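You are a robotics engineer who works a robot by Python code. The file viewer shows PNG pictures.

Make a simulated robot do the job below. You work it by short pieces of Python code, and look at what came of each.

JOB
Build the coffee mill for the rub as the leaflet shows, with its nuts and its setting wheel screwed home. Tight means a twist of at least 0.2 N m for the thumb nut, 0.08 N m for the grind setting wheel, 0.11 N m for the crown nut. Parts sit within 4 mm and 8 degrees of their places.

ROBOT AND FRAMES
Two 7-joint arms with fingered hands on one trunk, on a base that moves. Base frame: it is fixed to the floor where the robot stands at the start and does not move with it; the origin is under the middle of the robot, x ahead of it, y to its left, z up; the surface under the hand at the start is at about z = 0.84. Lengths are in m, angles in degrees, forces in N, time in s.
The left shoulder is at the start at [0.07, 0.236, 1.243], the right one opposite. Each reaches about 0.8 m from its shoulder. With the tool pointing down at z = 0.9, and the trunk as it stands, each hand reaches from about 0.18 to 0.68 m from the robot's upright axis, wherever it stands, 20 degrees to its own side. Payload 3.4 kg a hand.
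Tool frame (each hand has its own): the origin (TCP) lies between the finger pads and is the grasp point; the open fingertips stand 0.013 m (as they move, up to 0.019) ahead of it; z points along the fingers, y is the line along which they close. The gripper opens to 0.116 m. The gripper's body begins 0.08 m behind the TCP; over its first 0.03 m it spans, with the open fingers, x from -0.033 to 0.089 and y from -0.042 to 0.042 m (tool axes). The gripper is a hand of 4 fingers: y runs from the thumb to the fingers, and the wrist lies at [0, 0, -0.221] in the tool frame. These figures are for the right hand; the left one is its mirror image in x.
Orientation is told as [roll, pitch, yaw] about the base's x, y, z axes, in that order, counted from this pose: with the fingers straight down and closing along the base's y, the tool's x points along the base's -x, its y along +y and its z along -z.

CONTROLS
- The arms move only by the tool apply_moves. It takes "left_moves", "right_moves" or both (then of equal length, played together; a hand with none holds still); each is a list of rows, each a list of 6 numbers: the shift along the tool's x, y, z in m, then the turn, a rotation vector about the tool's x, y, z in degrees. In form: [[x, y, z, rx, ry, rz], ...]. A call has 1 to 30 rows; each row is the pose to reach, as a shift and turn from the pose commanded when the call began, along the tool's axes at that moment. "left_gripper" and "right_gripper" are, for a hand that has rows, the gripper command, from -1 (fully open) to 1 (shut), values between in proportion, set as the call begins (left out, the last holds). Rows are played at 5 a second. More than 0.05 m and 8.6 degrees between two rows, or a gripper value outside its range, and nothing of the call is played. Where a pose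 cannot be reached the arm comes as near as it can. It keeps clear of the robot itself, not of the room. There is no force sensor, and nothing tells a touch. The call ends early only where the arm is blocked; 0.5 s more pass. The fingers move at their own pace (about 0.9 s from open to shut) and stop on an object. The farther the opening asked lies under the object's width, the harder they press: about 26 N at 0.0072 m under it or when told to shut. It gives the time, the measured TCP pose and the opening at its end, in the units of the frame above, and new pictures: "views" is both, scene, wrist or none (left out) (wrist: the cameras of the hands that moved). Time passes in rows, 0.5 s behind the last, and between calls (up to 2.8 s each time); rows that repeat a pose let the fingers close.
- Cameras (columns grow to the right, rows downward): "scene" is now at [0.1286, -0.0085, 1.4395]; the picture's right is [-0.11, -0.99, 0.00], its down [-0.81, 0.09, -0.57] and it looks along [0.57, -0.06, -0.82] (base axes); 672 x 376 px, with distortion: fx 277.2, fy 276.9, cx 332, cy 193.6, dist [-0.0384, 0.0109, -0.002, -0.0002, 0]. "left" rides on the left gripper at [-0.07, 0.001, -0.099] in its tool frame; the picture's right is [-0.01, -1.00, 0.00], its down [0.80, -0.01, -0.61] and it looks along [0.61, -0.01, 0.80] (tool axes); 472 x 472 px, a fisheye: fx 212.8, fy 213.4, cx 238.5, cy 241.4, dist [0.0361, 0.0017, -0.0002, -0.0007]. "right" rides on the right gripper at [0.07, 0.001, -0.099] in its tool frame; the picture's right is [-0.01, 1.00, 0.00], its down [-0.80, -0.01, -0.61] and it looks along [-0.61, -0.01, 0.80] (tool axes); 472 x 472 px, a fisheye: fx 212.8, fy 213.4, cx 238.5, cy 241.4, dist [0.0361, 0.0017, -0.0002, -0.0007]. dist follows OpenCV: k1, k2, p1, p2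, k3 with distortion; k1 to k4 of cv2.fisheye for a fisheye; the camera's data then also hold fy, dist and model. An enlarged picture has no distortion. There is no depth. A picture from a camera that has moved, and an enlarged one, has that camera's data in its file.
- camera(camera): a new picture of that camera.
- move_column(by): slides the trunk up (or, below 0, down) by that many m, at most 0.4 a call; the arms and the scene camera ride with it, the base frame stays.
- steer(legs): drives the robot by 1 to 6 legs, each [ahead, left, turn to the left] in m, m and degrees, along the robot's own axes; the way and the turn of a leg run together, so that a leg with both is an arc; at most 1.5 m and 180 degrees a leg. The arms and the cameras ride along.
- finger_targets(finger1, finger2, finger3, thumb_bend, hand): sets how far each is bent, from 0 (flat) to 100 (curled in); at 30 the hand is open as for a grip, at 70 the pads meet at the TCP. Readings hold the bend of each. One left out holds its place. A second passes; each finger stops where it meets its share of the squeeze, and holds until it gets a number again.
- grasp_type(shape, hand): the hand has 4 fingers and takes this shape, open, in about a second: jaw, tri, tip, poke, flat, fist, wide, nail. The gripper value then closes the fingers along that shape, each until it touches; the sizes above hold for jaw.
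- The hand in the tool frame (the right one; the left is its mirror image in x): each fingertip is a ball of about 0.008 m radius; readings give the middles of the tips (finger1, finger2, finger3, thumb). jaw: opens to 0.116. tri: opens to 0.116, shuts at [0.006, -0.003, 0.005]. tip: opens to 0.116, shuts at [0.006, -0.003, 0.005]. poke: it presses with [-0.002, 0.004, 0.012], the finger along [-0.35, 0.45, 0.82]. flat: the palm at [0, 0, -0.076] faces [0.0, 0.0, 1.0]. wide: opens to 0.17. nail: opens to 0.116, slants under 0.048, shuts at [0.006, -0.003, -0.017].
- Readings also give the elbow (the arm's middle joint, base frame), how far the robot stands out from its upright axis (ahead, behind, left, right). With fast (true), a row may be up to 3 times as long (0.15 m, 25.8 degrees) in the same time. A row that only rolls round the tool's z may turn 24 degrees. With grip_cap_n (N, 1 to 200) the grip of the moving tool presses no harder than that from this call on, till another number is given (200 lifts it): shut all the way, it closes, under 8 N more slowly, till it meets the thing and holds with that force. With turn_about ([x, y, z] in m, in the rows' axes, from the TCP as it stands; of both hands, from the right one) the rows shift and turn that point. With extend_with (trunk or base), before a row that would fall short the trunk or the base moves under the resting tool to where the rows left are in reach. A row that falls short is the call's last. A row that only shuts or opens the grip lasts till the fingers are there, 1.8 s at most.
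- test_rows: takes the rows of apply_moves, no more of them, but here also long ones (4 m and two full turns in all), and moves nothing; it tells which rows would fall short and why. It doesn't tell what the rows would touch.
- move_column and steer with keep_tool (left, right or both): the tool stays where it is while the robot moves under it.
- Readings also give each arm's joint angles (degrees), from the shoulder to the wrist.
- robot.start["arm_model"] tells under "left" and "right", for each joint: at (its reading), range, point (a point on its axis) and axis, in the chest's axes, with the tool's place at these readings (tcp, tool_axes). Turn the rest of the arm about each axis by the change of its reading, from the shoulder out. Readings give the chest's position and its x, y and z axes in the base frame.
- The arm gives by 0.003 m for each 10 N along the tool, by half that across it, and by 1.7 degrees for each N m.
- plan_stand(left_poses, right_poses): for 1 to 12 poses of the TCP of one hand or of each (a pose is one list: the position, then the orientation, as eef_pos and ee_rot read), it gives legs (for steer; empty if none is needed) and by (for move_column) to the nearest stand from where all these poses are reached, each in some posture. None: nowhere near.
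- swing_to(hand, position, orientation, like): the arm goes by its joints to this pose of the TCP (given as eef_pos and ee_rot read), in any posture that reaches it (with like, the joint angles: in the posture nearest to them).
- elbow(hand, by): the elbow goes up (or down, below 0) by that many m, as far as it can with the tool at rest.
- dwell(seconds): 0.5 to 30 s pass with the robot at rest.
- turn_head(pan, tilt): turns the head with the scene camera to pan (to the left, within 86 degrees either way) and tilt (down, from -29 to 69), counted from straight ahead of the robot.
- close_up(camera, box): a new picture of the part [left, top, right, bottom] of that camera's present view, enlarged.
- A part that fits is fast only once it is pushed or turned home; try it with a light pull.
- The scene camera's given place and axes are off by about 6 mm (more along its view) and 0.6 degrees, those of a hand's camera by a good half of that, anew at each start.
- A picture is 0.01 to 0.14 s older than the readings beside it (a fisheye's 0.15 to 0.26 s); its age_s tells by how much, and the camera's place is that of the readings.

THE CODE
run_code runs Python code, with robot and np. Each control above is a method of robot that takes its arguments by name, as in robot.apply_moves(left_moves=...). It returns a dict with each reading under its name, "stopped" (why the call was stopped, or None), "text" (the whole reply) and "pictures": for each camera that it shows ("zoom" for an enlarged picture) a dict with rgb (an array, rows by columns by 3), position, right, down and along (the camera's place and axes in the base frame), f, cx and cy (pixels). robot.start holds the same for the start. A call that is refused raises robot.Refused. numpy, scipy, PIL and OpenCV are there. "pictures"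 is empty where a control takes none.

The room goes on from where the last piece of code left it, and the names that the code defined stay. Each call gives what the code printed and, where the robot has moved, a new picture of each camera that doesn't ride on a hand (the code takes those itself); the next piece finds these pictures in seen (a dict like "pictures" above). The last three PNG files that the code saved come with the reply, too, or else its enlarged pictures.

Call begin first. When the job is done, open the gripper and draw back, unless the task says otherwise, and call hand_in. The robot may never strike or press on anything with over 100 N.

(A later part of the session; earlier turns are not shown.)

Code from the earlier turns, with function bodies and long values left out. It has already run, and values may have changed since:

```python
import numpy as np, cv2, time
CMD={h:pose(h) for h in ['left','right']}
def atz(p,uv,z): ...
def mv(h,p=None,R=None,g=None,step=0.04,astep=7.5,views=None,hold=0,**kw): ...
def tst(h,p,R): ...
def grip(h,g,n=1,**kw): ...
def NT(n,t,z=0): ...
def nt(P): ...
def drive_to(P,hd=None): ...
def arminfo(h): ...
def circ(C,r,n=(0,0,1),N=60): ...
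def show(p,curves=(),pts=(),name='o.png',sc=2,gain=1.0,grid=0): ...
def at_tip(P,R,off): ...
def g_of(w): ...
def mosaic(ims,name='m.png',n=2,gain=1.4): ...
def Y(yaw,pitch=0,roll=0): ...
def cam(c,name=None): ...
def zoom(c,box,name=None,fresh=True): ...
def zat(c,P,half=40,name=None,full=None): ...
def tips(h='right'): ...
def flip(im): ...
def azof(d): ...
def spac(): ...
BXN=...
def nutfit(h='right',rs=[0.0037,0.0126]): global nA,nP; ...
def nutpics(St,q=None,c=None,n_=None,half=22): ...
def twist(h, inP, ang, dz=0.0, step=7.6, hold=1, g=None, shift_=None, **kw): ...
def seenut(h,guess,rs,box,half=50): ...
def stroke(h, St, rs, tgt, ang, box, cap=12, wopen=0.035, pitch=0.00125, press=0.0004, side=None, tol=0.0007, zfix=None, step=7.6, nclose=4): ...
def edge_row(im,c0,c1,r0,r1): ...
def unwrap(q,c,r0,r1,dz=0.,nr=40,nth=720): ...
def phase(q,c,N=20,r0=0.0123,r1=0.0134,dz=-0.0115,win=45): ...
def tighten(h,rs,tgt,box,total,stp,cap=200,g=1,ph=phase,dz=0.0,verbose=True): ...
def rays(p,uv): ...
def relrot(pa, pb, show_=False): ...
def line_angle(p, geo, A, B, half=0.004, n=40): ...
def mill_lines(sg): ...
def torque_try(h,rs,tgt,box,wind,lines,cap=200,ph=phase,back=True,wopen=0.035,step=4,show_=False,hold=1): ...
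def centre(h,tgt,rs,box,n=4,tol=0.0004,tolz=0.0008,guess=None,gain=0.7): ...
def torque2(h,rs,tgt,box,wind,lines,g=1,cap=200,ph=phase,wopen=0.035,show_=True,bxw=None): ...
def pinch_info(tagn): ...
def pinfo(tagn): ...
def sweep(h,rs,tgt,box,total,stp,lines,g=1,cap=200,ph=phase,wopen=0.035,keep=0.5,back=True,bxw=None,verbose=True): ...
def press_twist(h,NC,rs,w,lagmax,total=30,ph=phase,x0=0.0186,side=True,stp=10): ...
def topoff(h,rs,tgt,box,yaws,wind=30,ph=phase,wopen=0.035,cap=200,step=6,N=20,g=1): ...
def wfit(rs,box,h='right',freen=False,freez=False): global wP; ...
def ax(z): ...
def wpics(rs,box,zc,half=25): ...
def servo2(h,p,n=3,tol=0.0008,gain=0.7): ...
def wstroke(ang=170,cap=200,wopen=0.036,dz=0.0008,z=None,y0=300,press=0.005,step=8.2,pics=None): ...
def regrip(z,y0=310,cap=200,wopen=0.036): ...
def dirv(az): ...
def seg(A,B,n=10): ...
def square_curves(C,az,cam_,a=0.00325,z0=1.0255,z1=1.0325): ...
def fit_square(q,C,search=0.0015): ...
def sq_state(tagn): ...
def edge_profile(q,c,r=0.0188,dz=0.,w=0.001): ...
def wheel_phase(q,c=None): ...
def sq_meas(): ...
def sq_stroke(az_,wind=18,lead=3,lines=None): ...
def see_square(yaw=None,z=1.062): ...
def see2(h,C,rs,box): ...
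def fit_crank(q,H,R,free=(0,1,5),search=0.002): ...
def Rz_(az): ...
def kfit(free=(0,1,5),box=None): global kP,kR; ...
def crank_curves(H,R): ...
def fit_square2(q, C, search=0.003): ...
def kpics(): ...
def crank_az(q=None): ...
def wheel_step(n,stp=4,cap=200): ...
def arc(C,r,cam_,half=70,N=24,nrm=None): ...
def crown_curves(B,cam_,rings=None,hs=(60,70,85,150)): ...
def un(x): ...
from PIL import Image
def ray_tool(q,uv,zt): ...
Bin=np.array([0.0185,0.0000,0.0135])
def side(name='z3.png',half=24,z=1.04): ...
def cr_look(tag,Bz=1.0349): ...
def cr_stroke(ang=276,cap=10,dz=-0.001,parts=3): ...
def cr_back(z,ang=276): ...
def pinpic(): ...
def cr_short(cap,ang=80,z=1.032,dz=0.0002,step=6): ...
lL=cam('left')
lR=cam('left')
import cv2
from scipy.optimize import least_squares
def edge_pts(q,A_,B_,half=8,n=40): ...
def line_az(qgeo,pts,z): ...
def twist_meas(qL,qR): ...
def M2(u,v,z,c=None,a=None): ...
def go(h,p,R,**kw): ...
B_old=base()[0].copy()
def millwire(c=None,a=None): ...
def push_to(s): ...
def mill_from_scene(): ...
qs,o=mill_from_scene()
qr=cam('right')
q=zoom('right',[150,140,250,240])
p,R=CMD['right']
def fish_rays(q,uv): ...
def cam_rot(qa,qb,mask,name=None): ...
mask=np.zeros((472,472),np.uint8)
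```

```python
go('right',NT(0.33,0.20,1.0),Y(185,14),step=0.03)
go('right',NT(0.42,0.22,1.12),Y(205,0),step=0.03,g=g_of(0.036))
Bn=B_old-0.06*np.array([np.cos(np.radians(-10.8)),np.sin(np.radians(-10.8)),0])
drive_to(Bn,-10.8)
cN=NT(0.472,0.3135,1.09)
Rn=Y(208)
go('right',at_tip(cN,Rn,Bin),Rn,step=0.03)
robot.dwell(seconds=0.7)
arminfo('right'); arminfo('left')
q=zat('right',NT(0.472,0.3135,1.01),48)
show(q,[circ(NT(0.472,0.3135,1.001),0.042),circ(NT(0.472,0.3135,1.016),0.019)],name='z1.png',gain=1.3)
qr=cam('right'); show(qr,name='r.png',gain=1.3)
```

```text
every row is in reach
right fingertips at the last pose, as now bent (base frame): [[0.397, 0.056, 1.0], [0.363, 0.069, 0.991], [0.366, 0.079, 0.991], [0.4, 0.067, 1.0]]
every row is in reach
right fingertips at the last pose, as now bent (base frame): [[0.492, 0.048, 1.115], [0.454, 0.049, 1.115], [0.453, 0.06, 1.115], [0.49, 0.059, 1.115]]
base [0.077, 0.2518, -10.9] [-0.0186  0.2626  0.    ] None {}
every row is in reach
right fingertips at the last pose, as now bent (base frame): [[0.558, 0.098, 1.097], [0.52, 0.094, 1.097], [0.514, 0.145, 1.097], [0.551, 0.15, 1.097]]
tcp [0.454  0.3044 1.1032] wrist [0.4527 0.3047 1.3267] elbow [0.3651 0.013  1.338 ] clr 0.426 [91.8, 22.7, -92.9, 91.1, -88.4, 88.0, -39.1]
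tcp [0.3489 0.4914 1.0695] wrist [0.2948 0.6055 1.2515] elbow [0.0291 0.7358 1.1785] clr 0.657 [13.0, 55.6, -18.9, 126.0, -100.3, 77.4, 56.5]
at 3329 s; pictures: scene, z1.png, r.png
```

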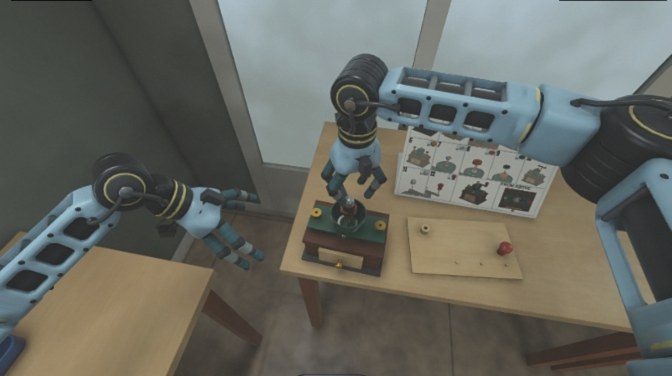

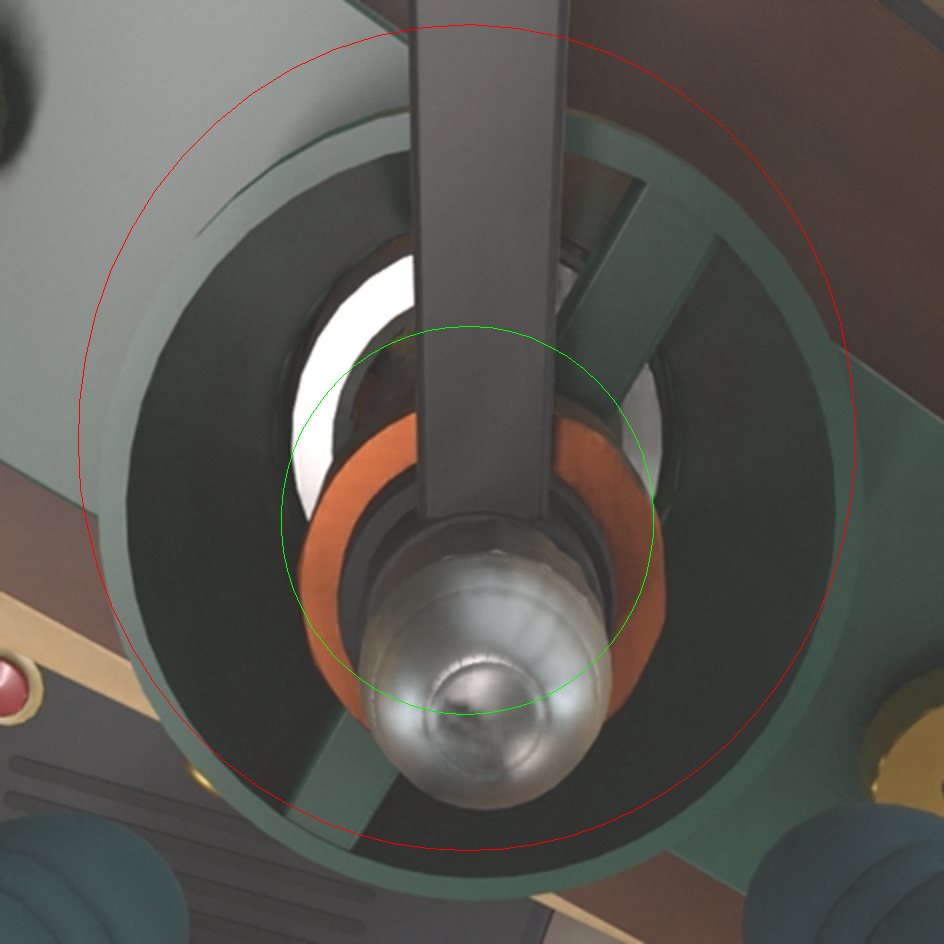

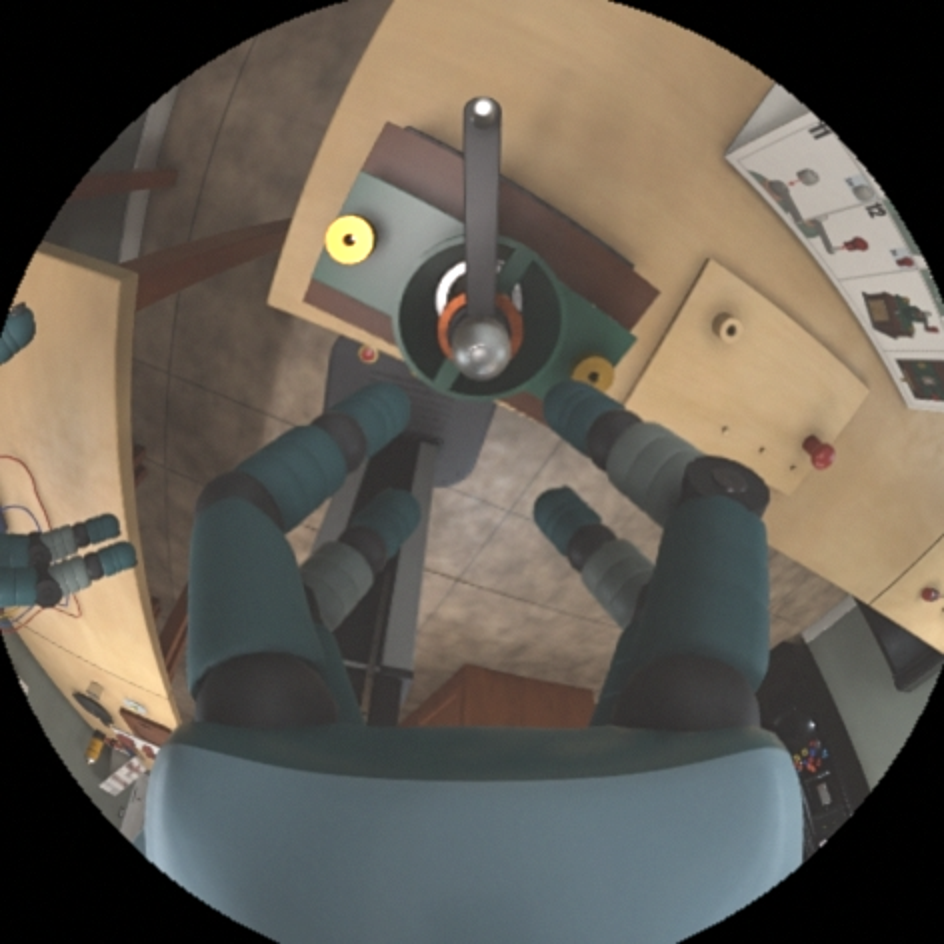

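```python
rim=[(99,500),(482,900),(863,520),(600,121),(158,712),(400,110)]
for z in (1.001,0.999):
    W=np.array([nt(atz(q,(a/2,b/2),z))[:2] for a,b in rim])
    r=least_squares(lambda c:np.linalg.norm(W-c[:2],axis=1)-c[2],[0.47,0.32,0.042]); print(z,'rim',r.x,r.fun)
print('nut top',nt(atz(q,(489/2,718/2),1.0515)))
MC=NT(r.x[0],r.x[1],0); TP=NT(r.x[0],r.x[1],1.039); TPr=NT(r.x[0],r.x[1],1.037)
print(nt(ax(1.0)))
print('pin',azof(atz(qr,(483/2,107/2),1.048)-MC))
tgp=ax(1.05)
mv('right',at_tip(tgp,Rn,Bin),Rn,step=0.015)
servo2('right',at_tip(tgp,Rn,Bin))
q=cr_look('hover',1.0305)
```

```text
1.001 rim [0.4671 0.3091 0.0422] [ 0.      0.0002 -0.0001 -0.     -0.0002  0.0001]
0.999 rim [0.4666 0.3088 0.0426] [ 0.      0.0002 -0.0001 -0.     -0.0002  0.0001]
nut top [0.4676 0.3092 1.0515]
[0.4666 0.3088 1.    ]
pin 27.15770736820399
hover -152.1 [0.4668 0.3086 1.0496] [0.466  0.3075 1.0508]
nut in tool [0.0184 0.     0.0323]
at 3333 s; pictures: scene, z1.png
```

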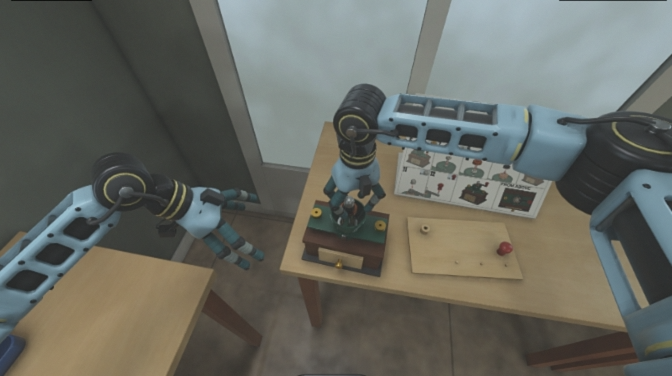

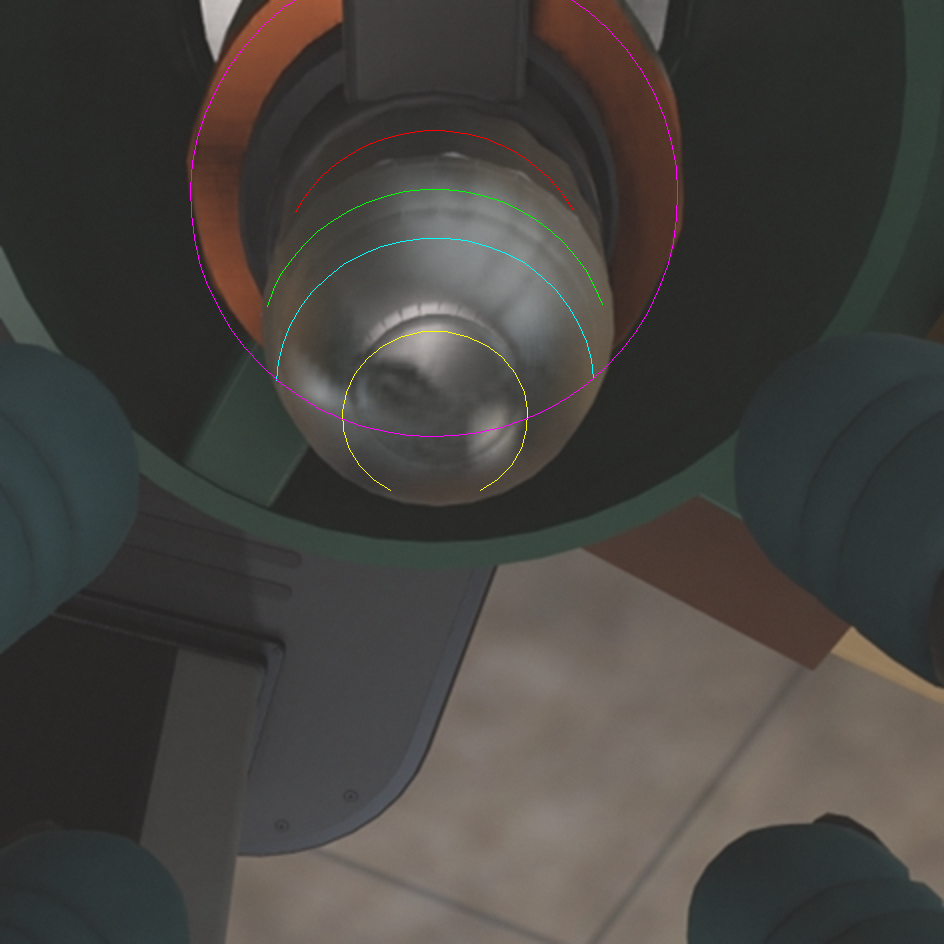

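```python
MC=MC+0.0015*dirv(28); TP=MC+np.array([0,0,1.039]); TPr=MC+np.array([0,0,1.037])
tgp=ax(1.032)
mv('right',at_tip(tgp,Rn,Bin),Rn,step=0.008)
servo2('right',at_tip(tgp,Rn,Bin))
q=cr_look('down',1.0305)
```

```text
down -152.1 [0.468  0.3091 1.0316] [0.4669 0.3075 1.0336]
nut in tool [0.0181 0.0002 0.0146]
at 3337 s; pictures: scene, z1.png
```

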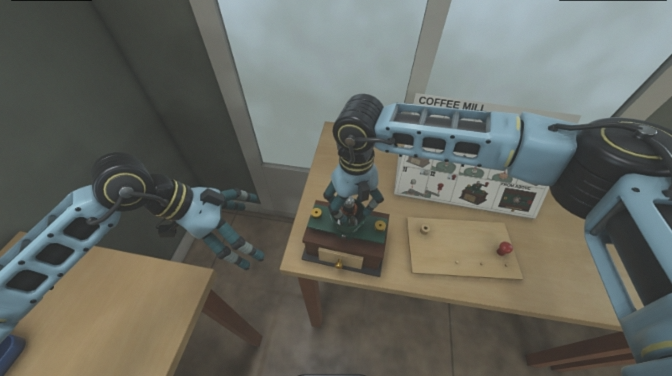

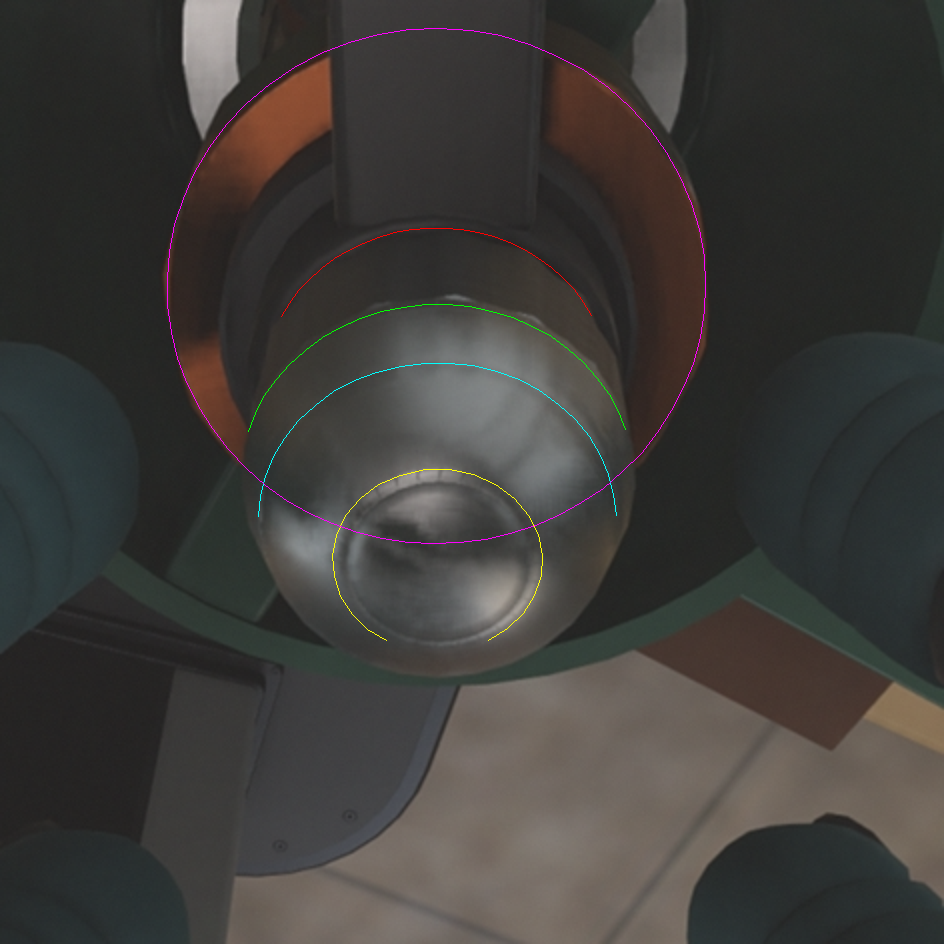

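```python
grip('right',1,4,grip_cap_n=10)
twist('right',Bin,40,step=5)
robot.dwell(seconds=0.5)
a=zoom('right',BXN)['rgb']
twist('right',Bin,38,step=5)
robot.dwell(seconds=0.6)
b=zoom('right',BXN)['rgb']
mosaic([a,b],'m.png')
qr=cam('right'); show(qr,name='r.png',gain=1.3)
tips('right')
```

```text
right w 0.0102 [64.0, 72.0, 71.0, 64.0] [[0.0186, 0.0169, 0.0038], [-0.0191, 0.0044, 0.0035], [-0.019, -0.0064, 0.0034], [0.0176, -0.0156, 0.0049]]
at 3345 s; pictures: scene, m.png, r.png
```

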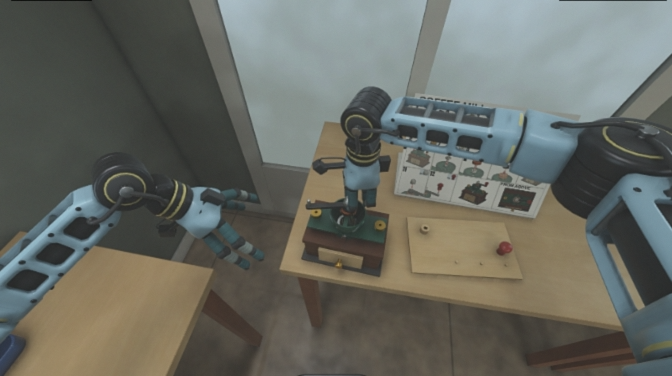

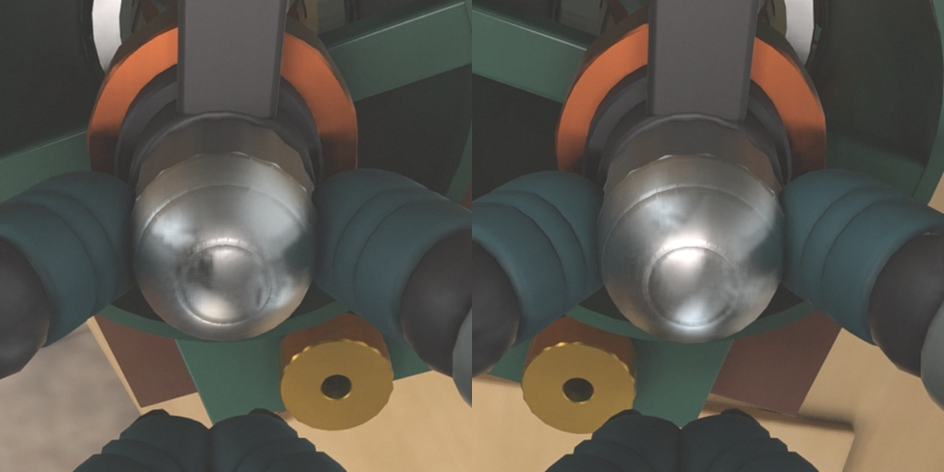

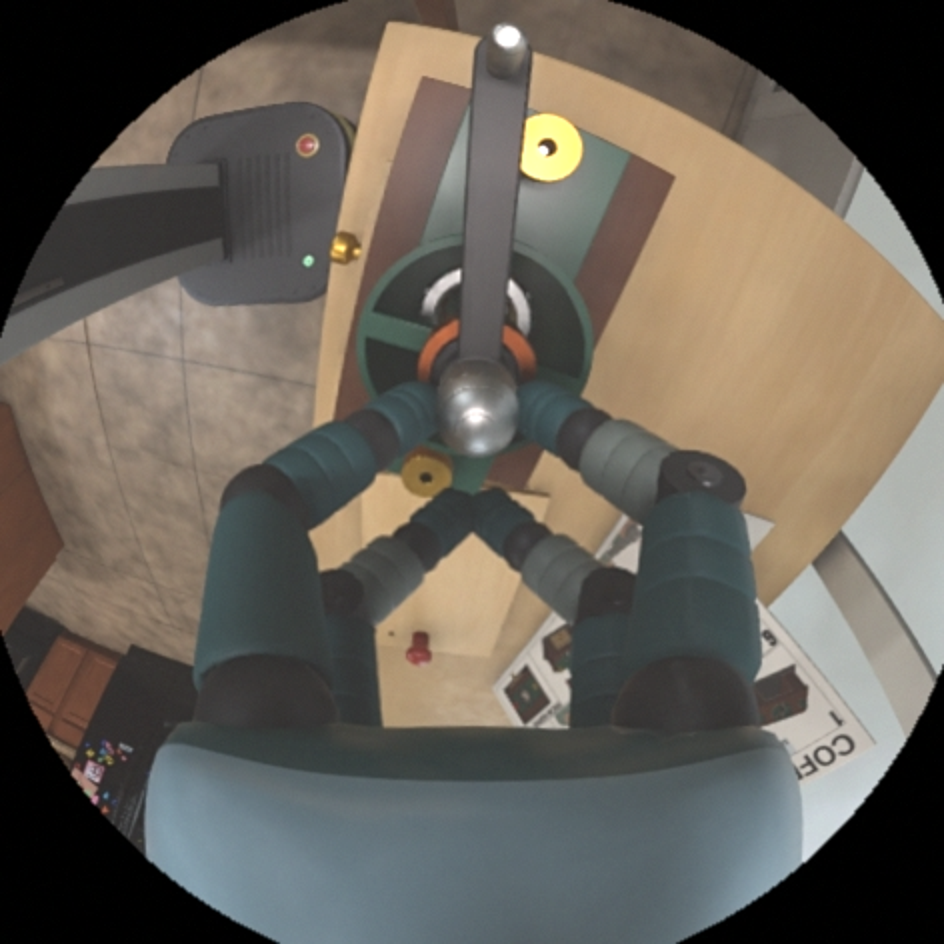

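```python
F3=np.array([0.0194,-0.0661,0.0045])
def lpose(az,r=0.088,z=1.042):
    R=Y(az+32,45); return at_tip(ax(z)+r*dirv(az),R,F3),R
go('left',*lpose(86,0.135,1.05),step=0.03); arminfo('left')
go('left',*lpose(86,0.088,1.042),step=0.012); arminfo('left')
r=tst('left',*lpose(118))
robot.dwell(seconds=0.6)
qr=cam('right'); show(qr,name='r.png',gain=1.3)
qz=zat('left',ax(1.04)+0.0875*dirv(98),50); Image.fromarray(flip(qz['rgb'])).resize((944,944),Image.BICUBIC).save('z4.png')
side('z3.png',16,1.033)
```

```text
every row is in reach
left fingertips at the last pose, as now bent (base frame): [[0.474, 0.252, 1.022], [0.477, 0.225, 1.049], [0.608, 0.242, 1.05], [0.605, 0.267, 1.023]]
tcp [0.4161 0.4279 1.04  ] wrist [0.341  0.5657 1.1974] elbow [0.0693 0.6874 1.132 ] clr 0.58 [18.7, 40.1, -28.9, 113.7, -109.2, 68.6, 55.0]
every row is in reach
left fingertips at the last pose, as now bent (base frame): [[0.454, 0.209, 1.014], [0.457, 0.183, 1.041], [0.588, 0.199, 1.042], [0.585, 0.225, 1.015]]
tcp [0.4114 0.3806 1.0304] wrist [0.3364 0.5178 1.1889] elbow [0.0799 0.6668 1.1186] clr 0.549 [19.6, 35.0, -34.7, 115.1, -117.2, 67.6, 60.9]
every row is in reach
left fingertips at the last pose, as now bent (base frame): [[0.421, 0.144, 1.014], [0.438, 0.123, 1.041], [0.54, 0.207, 1.042], [0.524, 0.227, 1.015]]
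at 3349 s; pictures: scene, r.png, z4.png, z3.png
```

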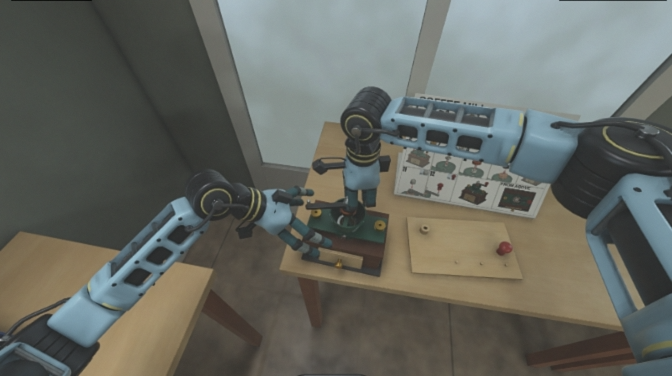

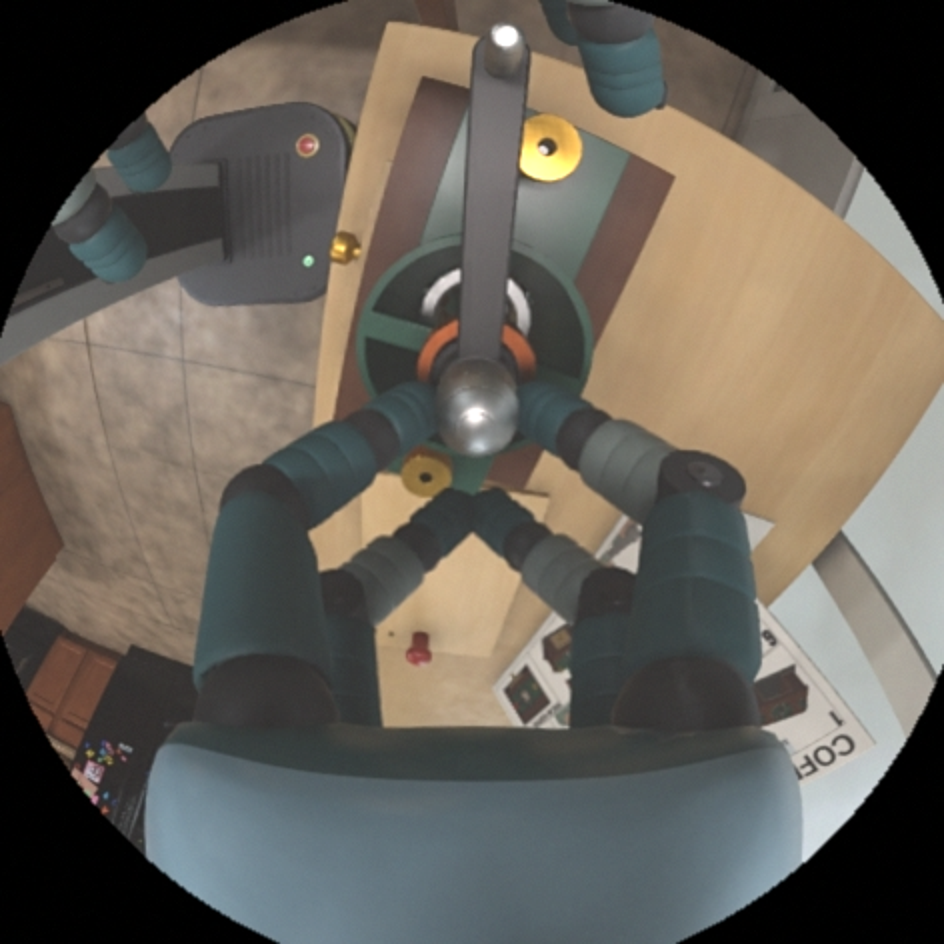

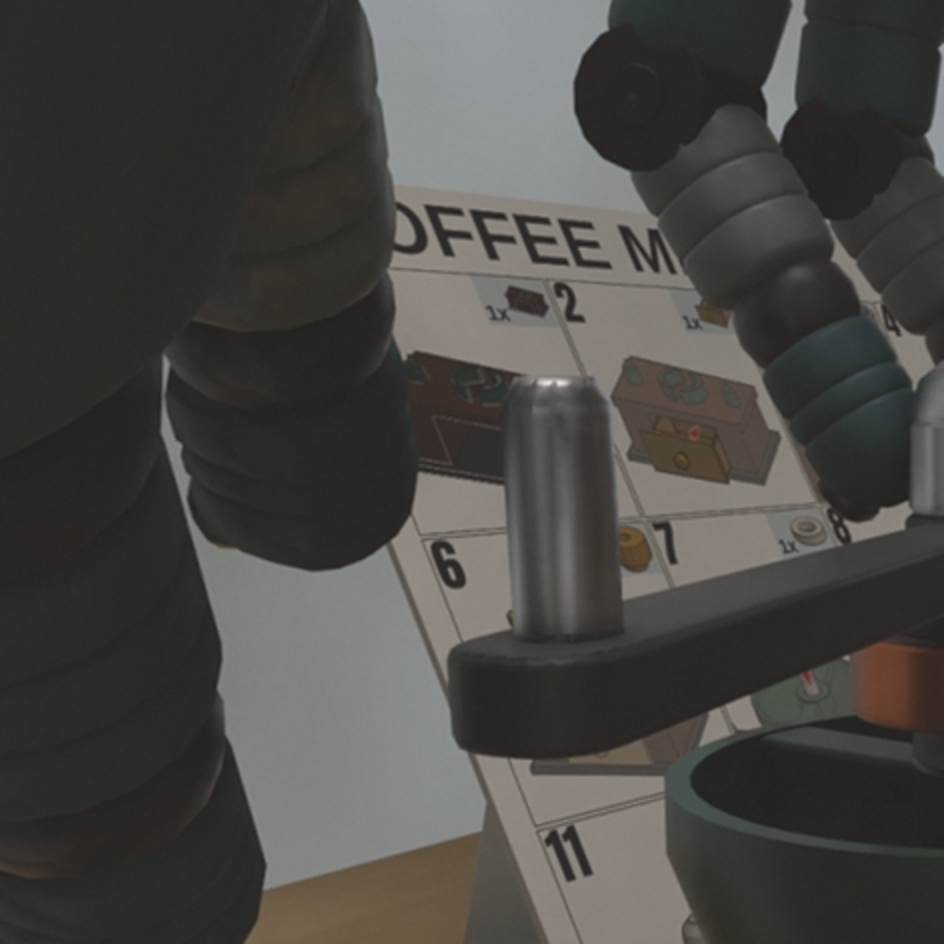

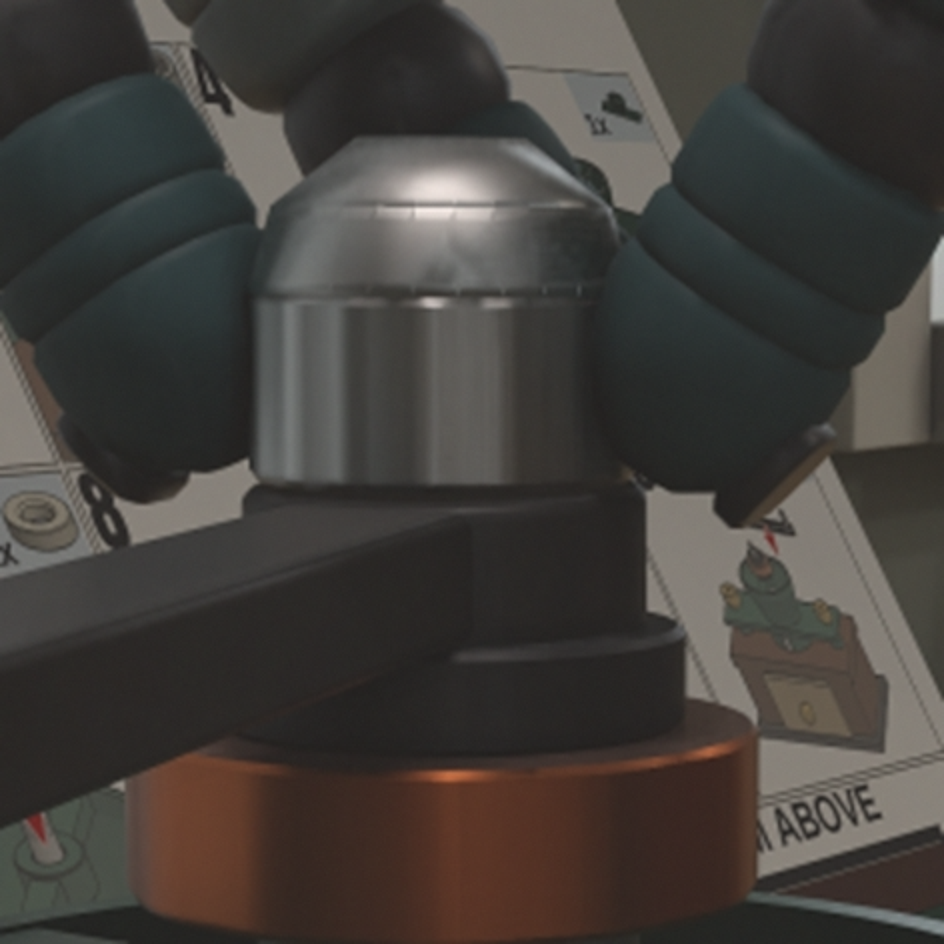

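```python
grip('right',1,5,grip_cap_n=200)
robot.dwell(seconds=0.8)
BXT=[140,10,400,200]
qU0=zoom('right',BXT); qN0=zoom('right',BXN)
show(qU0,name='z1.png',gain=1.2,grid=50); show(qN0,name='z2.png',gain=1.3)
tips('right')
```

```text
right w 0.0106 [65.0, 72.0, 71.0, 64.0] [[0.0198, 0.0158, 0.0046], [-0.0188, 0.0037, 0.0037], [-0.0191, -0.0058, 0.0036], [0.0178, -0.0153, 0.0042]]
at 3351 s; pictures: scene, z1.png, z2.png
```

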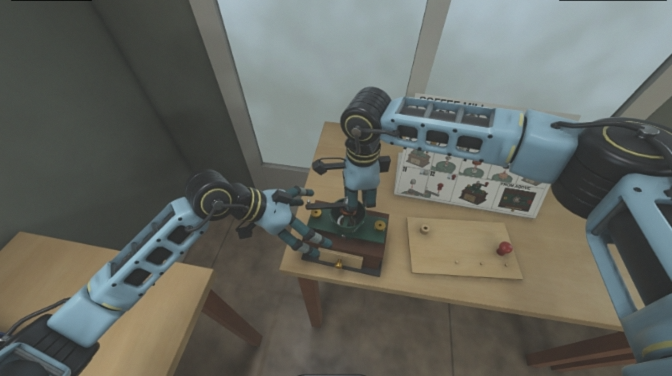

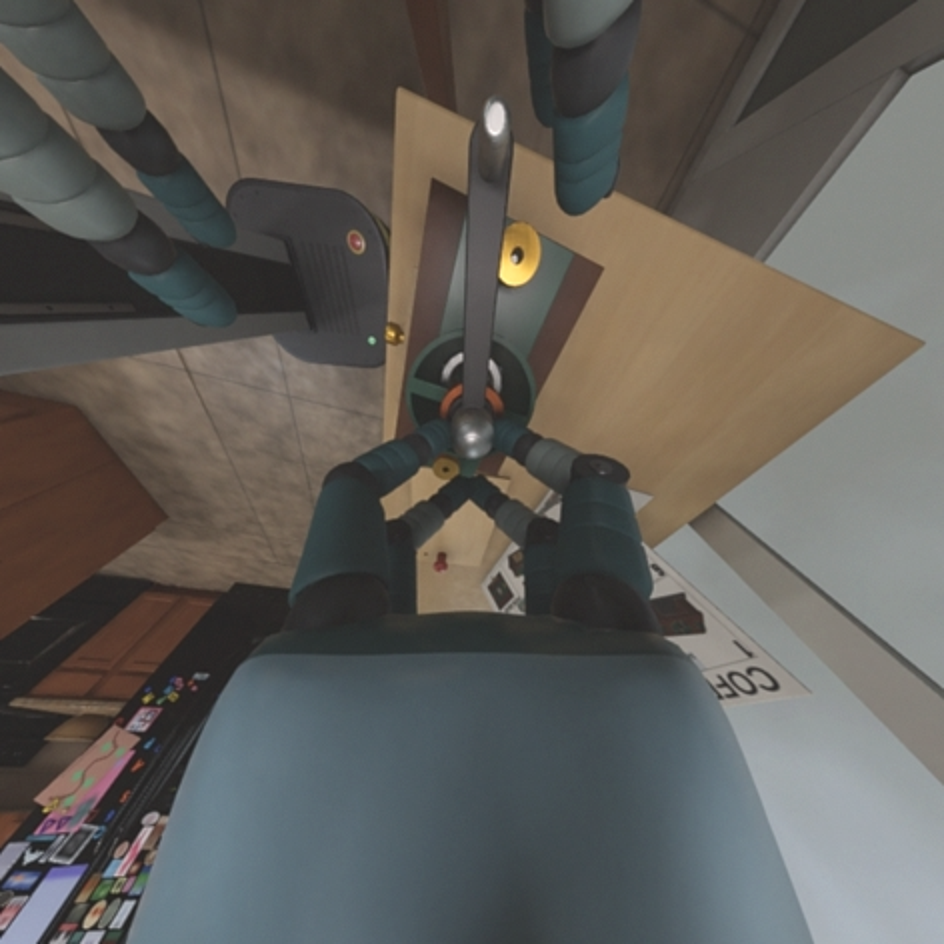

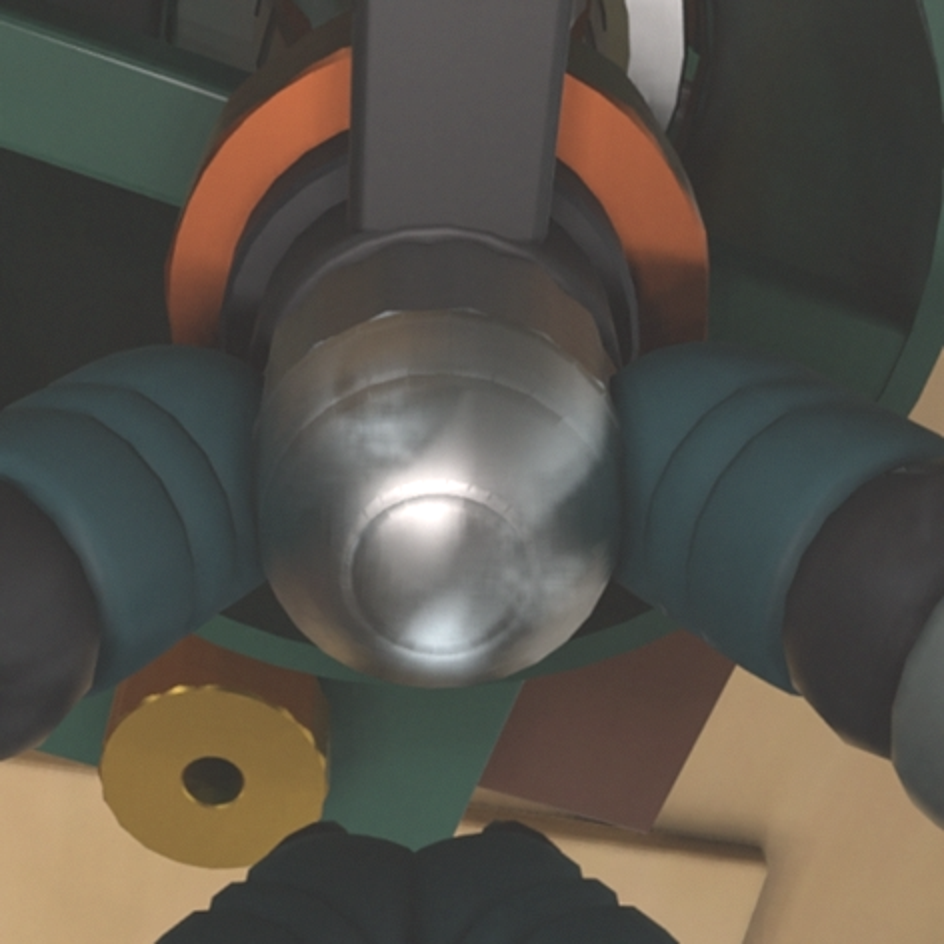

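```python
LN=[((325,104),(445,162)),((450,180),(355,252)),((198,60),(194,140))]
def azs(qU): return np.array([line_az(qU0,edge_pts(qU,a,b,5),0.84)[0] for a,b in LN])
a0=azs(qU0); print(a0)
g0=cv2.cvtColor(qN0['rgb'],cv2.COLOR_RGB2GRAY); T_=g0[225:345,160:280]
def creep(qN):
    g=cv2.cvtColor(qN['rgb'],cv2.COLOR_RGB2GRAY)
    m=cv2.matchTemplate(g,T_,cv2.TM_CCOEFF_NORMED); _,mx,_,loc=cv2.minMaxLoc(m)
    return -(loc[1]-225)/8.2,(loc[0]-160)/8.2,mx
PIC=[qN0['rgb']]; azL=86
def push_steps(azs_):
    global azL
    for az in azs_:
        mv('left',*lpose(az),step=0.003); azL=az
        robot.dwell(seconds=0.6)
        qU=zoom('right',BXT); qN=zoom('right',BXN); PIC.append(qN['rgb'])
        tw=a0-azs(qU); c=creep(qN)
        print(az,'twist',np.round(tw,3),'creep x,y',np.round(c,2))
        if abs(c[0])>1.4 or c[2]<0.7: print('stop'); break
push_steps([92,95,98,100,102,104,106])
mosaic(PIC[:8],'m.png',n=4)
qz=zat('left',ax(1.04)+0.0875*dirv(azL+8),50); Image.fromarray(flip(qz['rgb'])).save('z4.png')
```

```text
[159.0697  68.6499  68.9784]
92 twist [-0.039 -0.072  0.01 ] creep x,y [0. 0. 1.]
95 twist [-0.024 -0.055 -0.033] creep x,y [0. 0. 1.]
98 twist [-0.015 -0.027 -0.042] creep x,y [0. 0. 1.]
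100 twist [0.017 0.07  0.005] creep x,y [-0.12  0.    1.  ]
102 twist [0.078 0.104 0.053] creep x,y [-0.12  0.    1.  ]
104 twist [0.143 0.157 0.134] creep x,y [-0.24  0.    0.99]
106 twist [0.192 0.184 0.147] creep x,y [-0.37 -0.12  0.99]
at 3362 s; pictures: scene, m.png, z4.png
```

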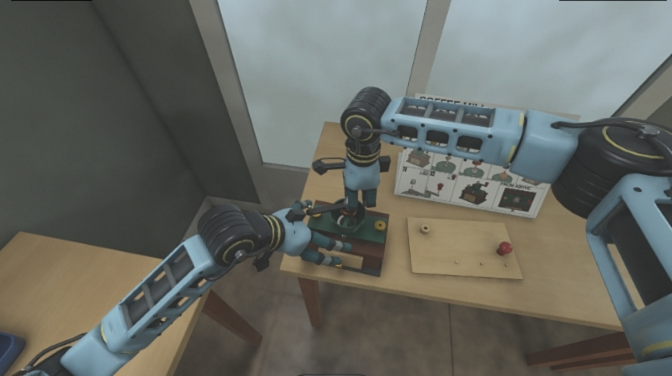

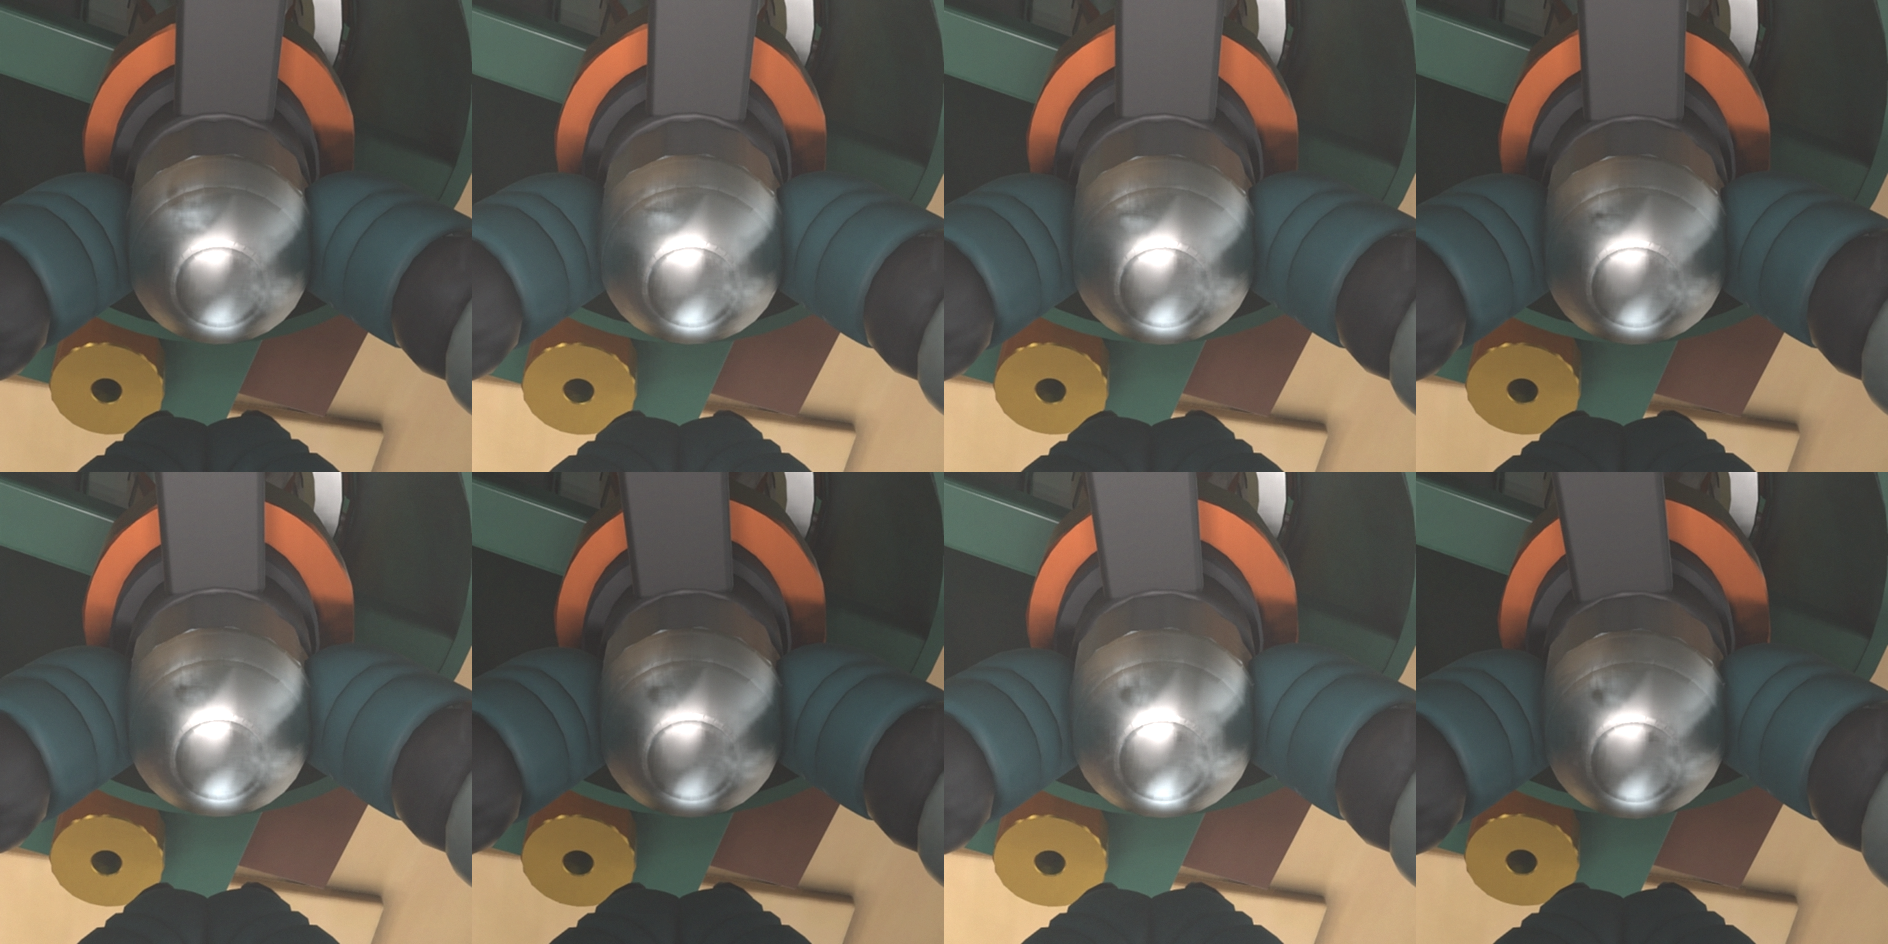

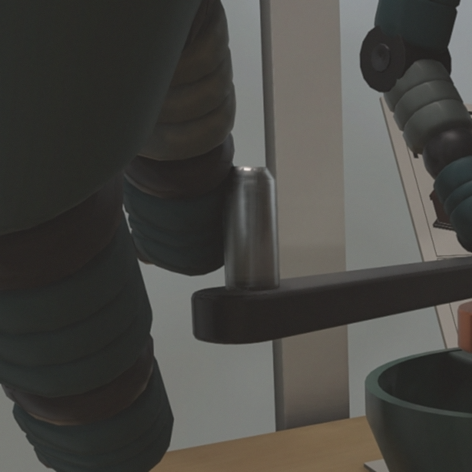

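```python
push_steps([108,110,112,114])
mosaic(PIC[-4:],'m.png',n=2)
qz=zat('left',ax(1.04)+0.0875*dirv(azL+8),50); Image.fromarray(flip(qz['rgb'])).save('z4.png')
arminfo('left')
```

```text
108 twist [0.265 0.369 4.836] creep x,y [-0.37 -0.24  0.99]
110 twist [0.351 0.382 2.709] creep x,y [-0.24 -0.37  0.99]
112 twist [ 0.162  0.257 -3.54 ] creep x,y [ 2.07 -0.37  0.97]
stop
tcp [0.3853 0.3492 1.0297] wrist [0.2571 0.4404 1.188 ] elbow [0.0379 0.6247 1.0836] clr 0.567 [6.8, 27.4, -39.3, 130.3, -157.0, 70.1, 96.6]
at 3367 s; pictures: scene, m.png, z4.png
```

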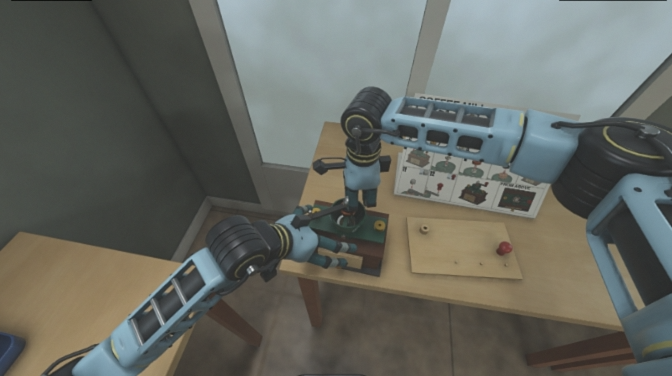

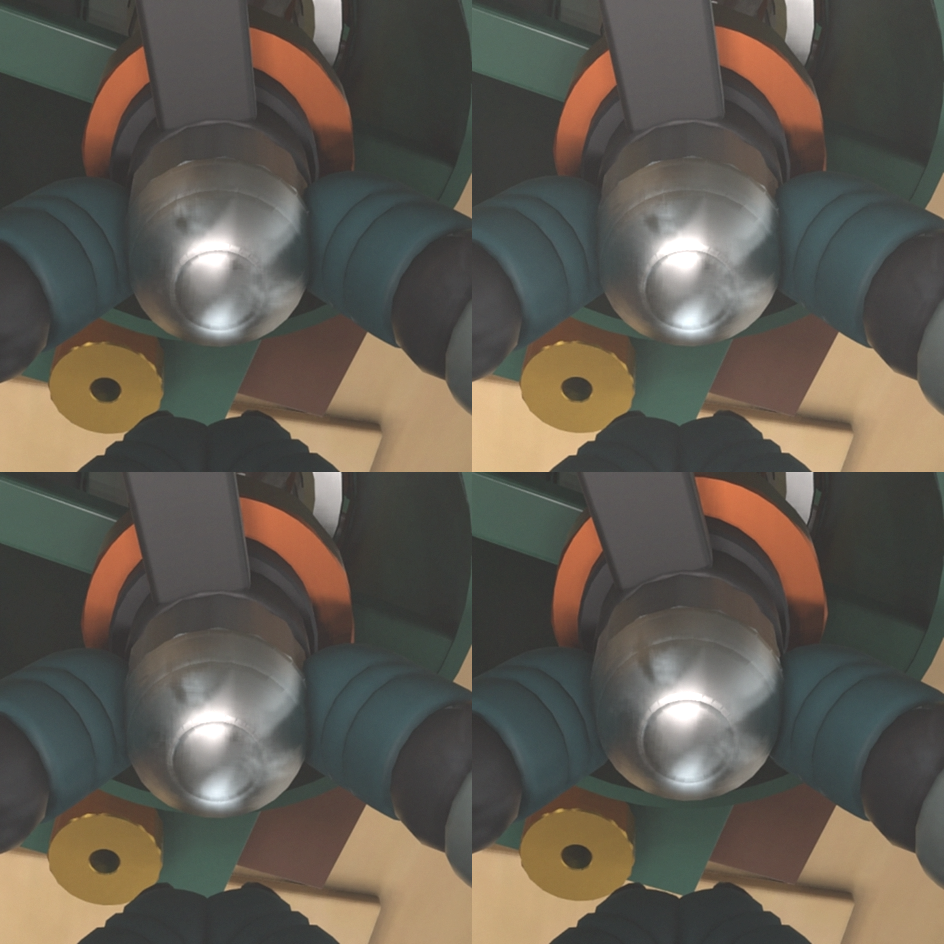

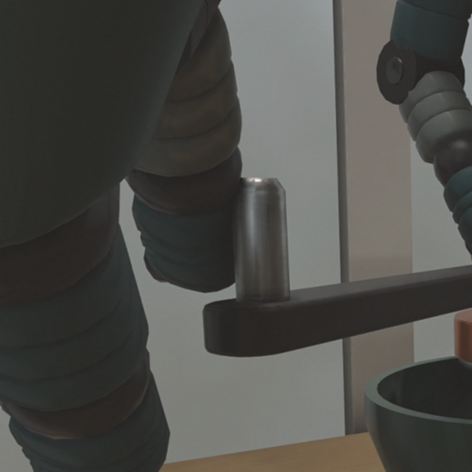

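```python
grip('right',g_of(0.040),3)
robot.dwell(seconds=0.6)
qU=zoom('right',BXT); print('released twist',np.round(a0-azs(qU),3))
qN=zoom('right',BXN); show(qN,name='z2.png',gain=1.3,sc=1)
mv('left',*lpose(104),step=0.006)
go('left',*lpose(100,0.14,1.055),step=0.012)
go('left',NT(0.38,0.50,1.07),Y(118,38),step=0.025)
robot.dwell(seconds=0.6)
qr=cam('right'); show(qr,name='r.png',gain=1.3)
```

```text
released twist [-0.112 -0.252  2.225]
every row is in reach
left fingertips at the last pose, as now bent (base frame): [[0.445, 0.234, 1.027], [0.454, 0.209, 1.054], [0.577, 0.256, 1.054], [0.568, 0.281, 1.028]]
every row is in reach
left fingertips at the last pose, as now bent (base frame): [[0.47, 0.332, 1.054], [0.474, 0.302, 1.077], [0.605, 0.318, 1.077], [0.601, 0.347, 1.055]]
at 3375 s; pictures: scene, z2.png, r.png
```

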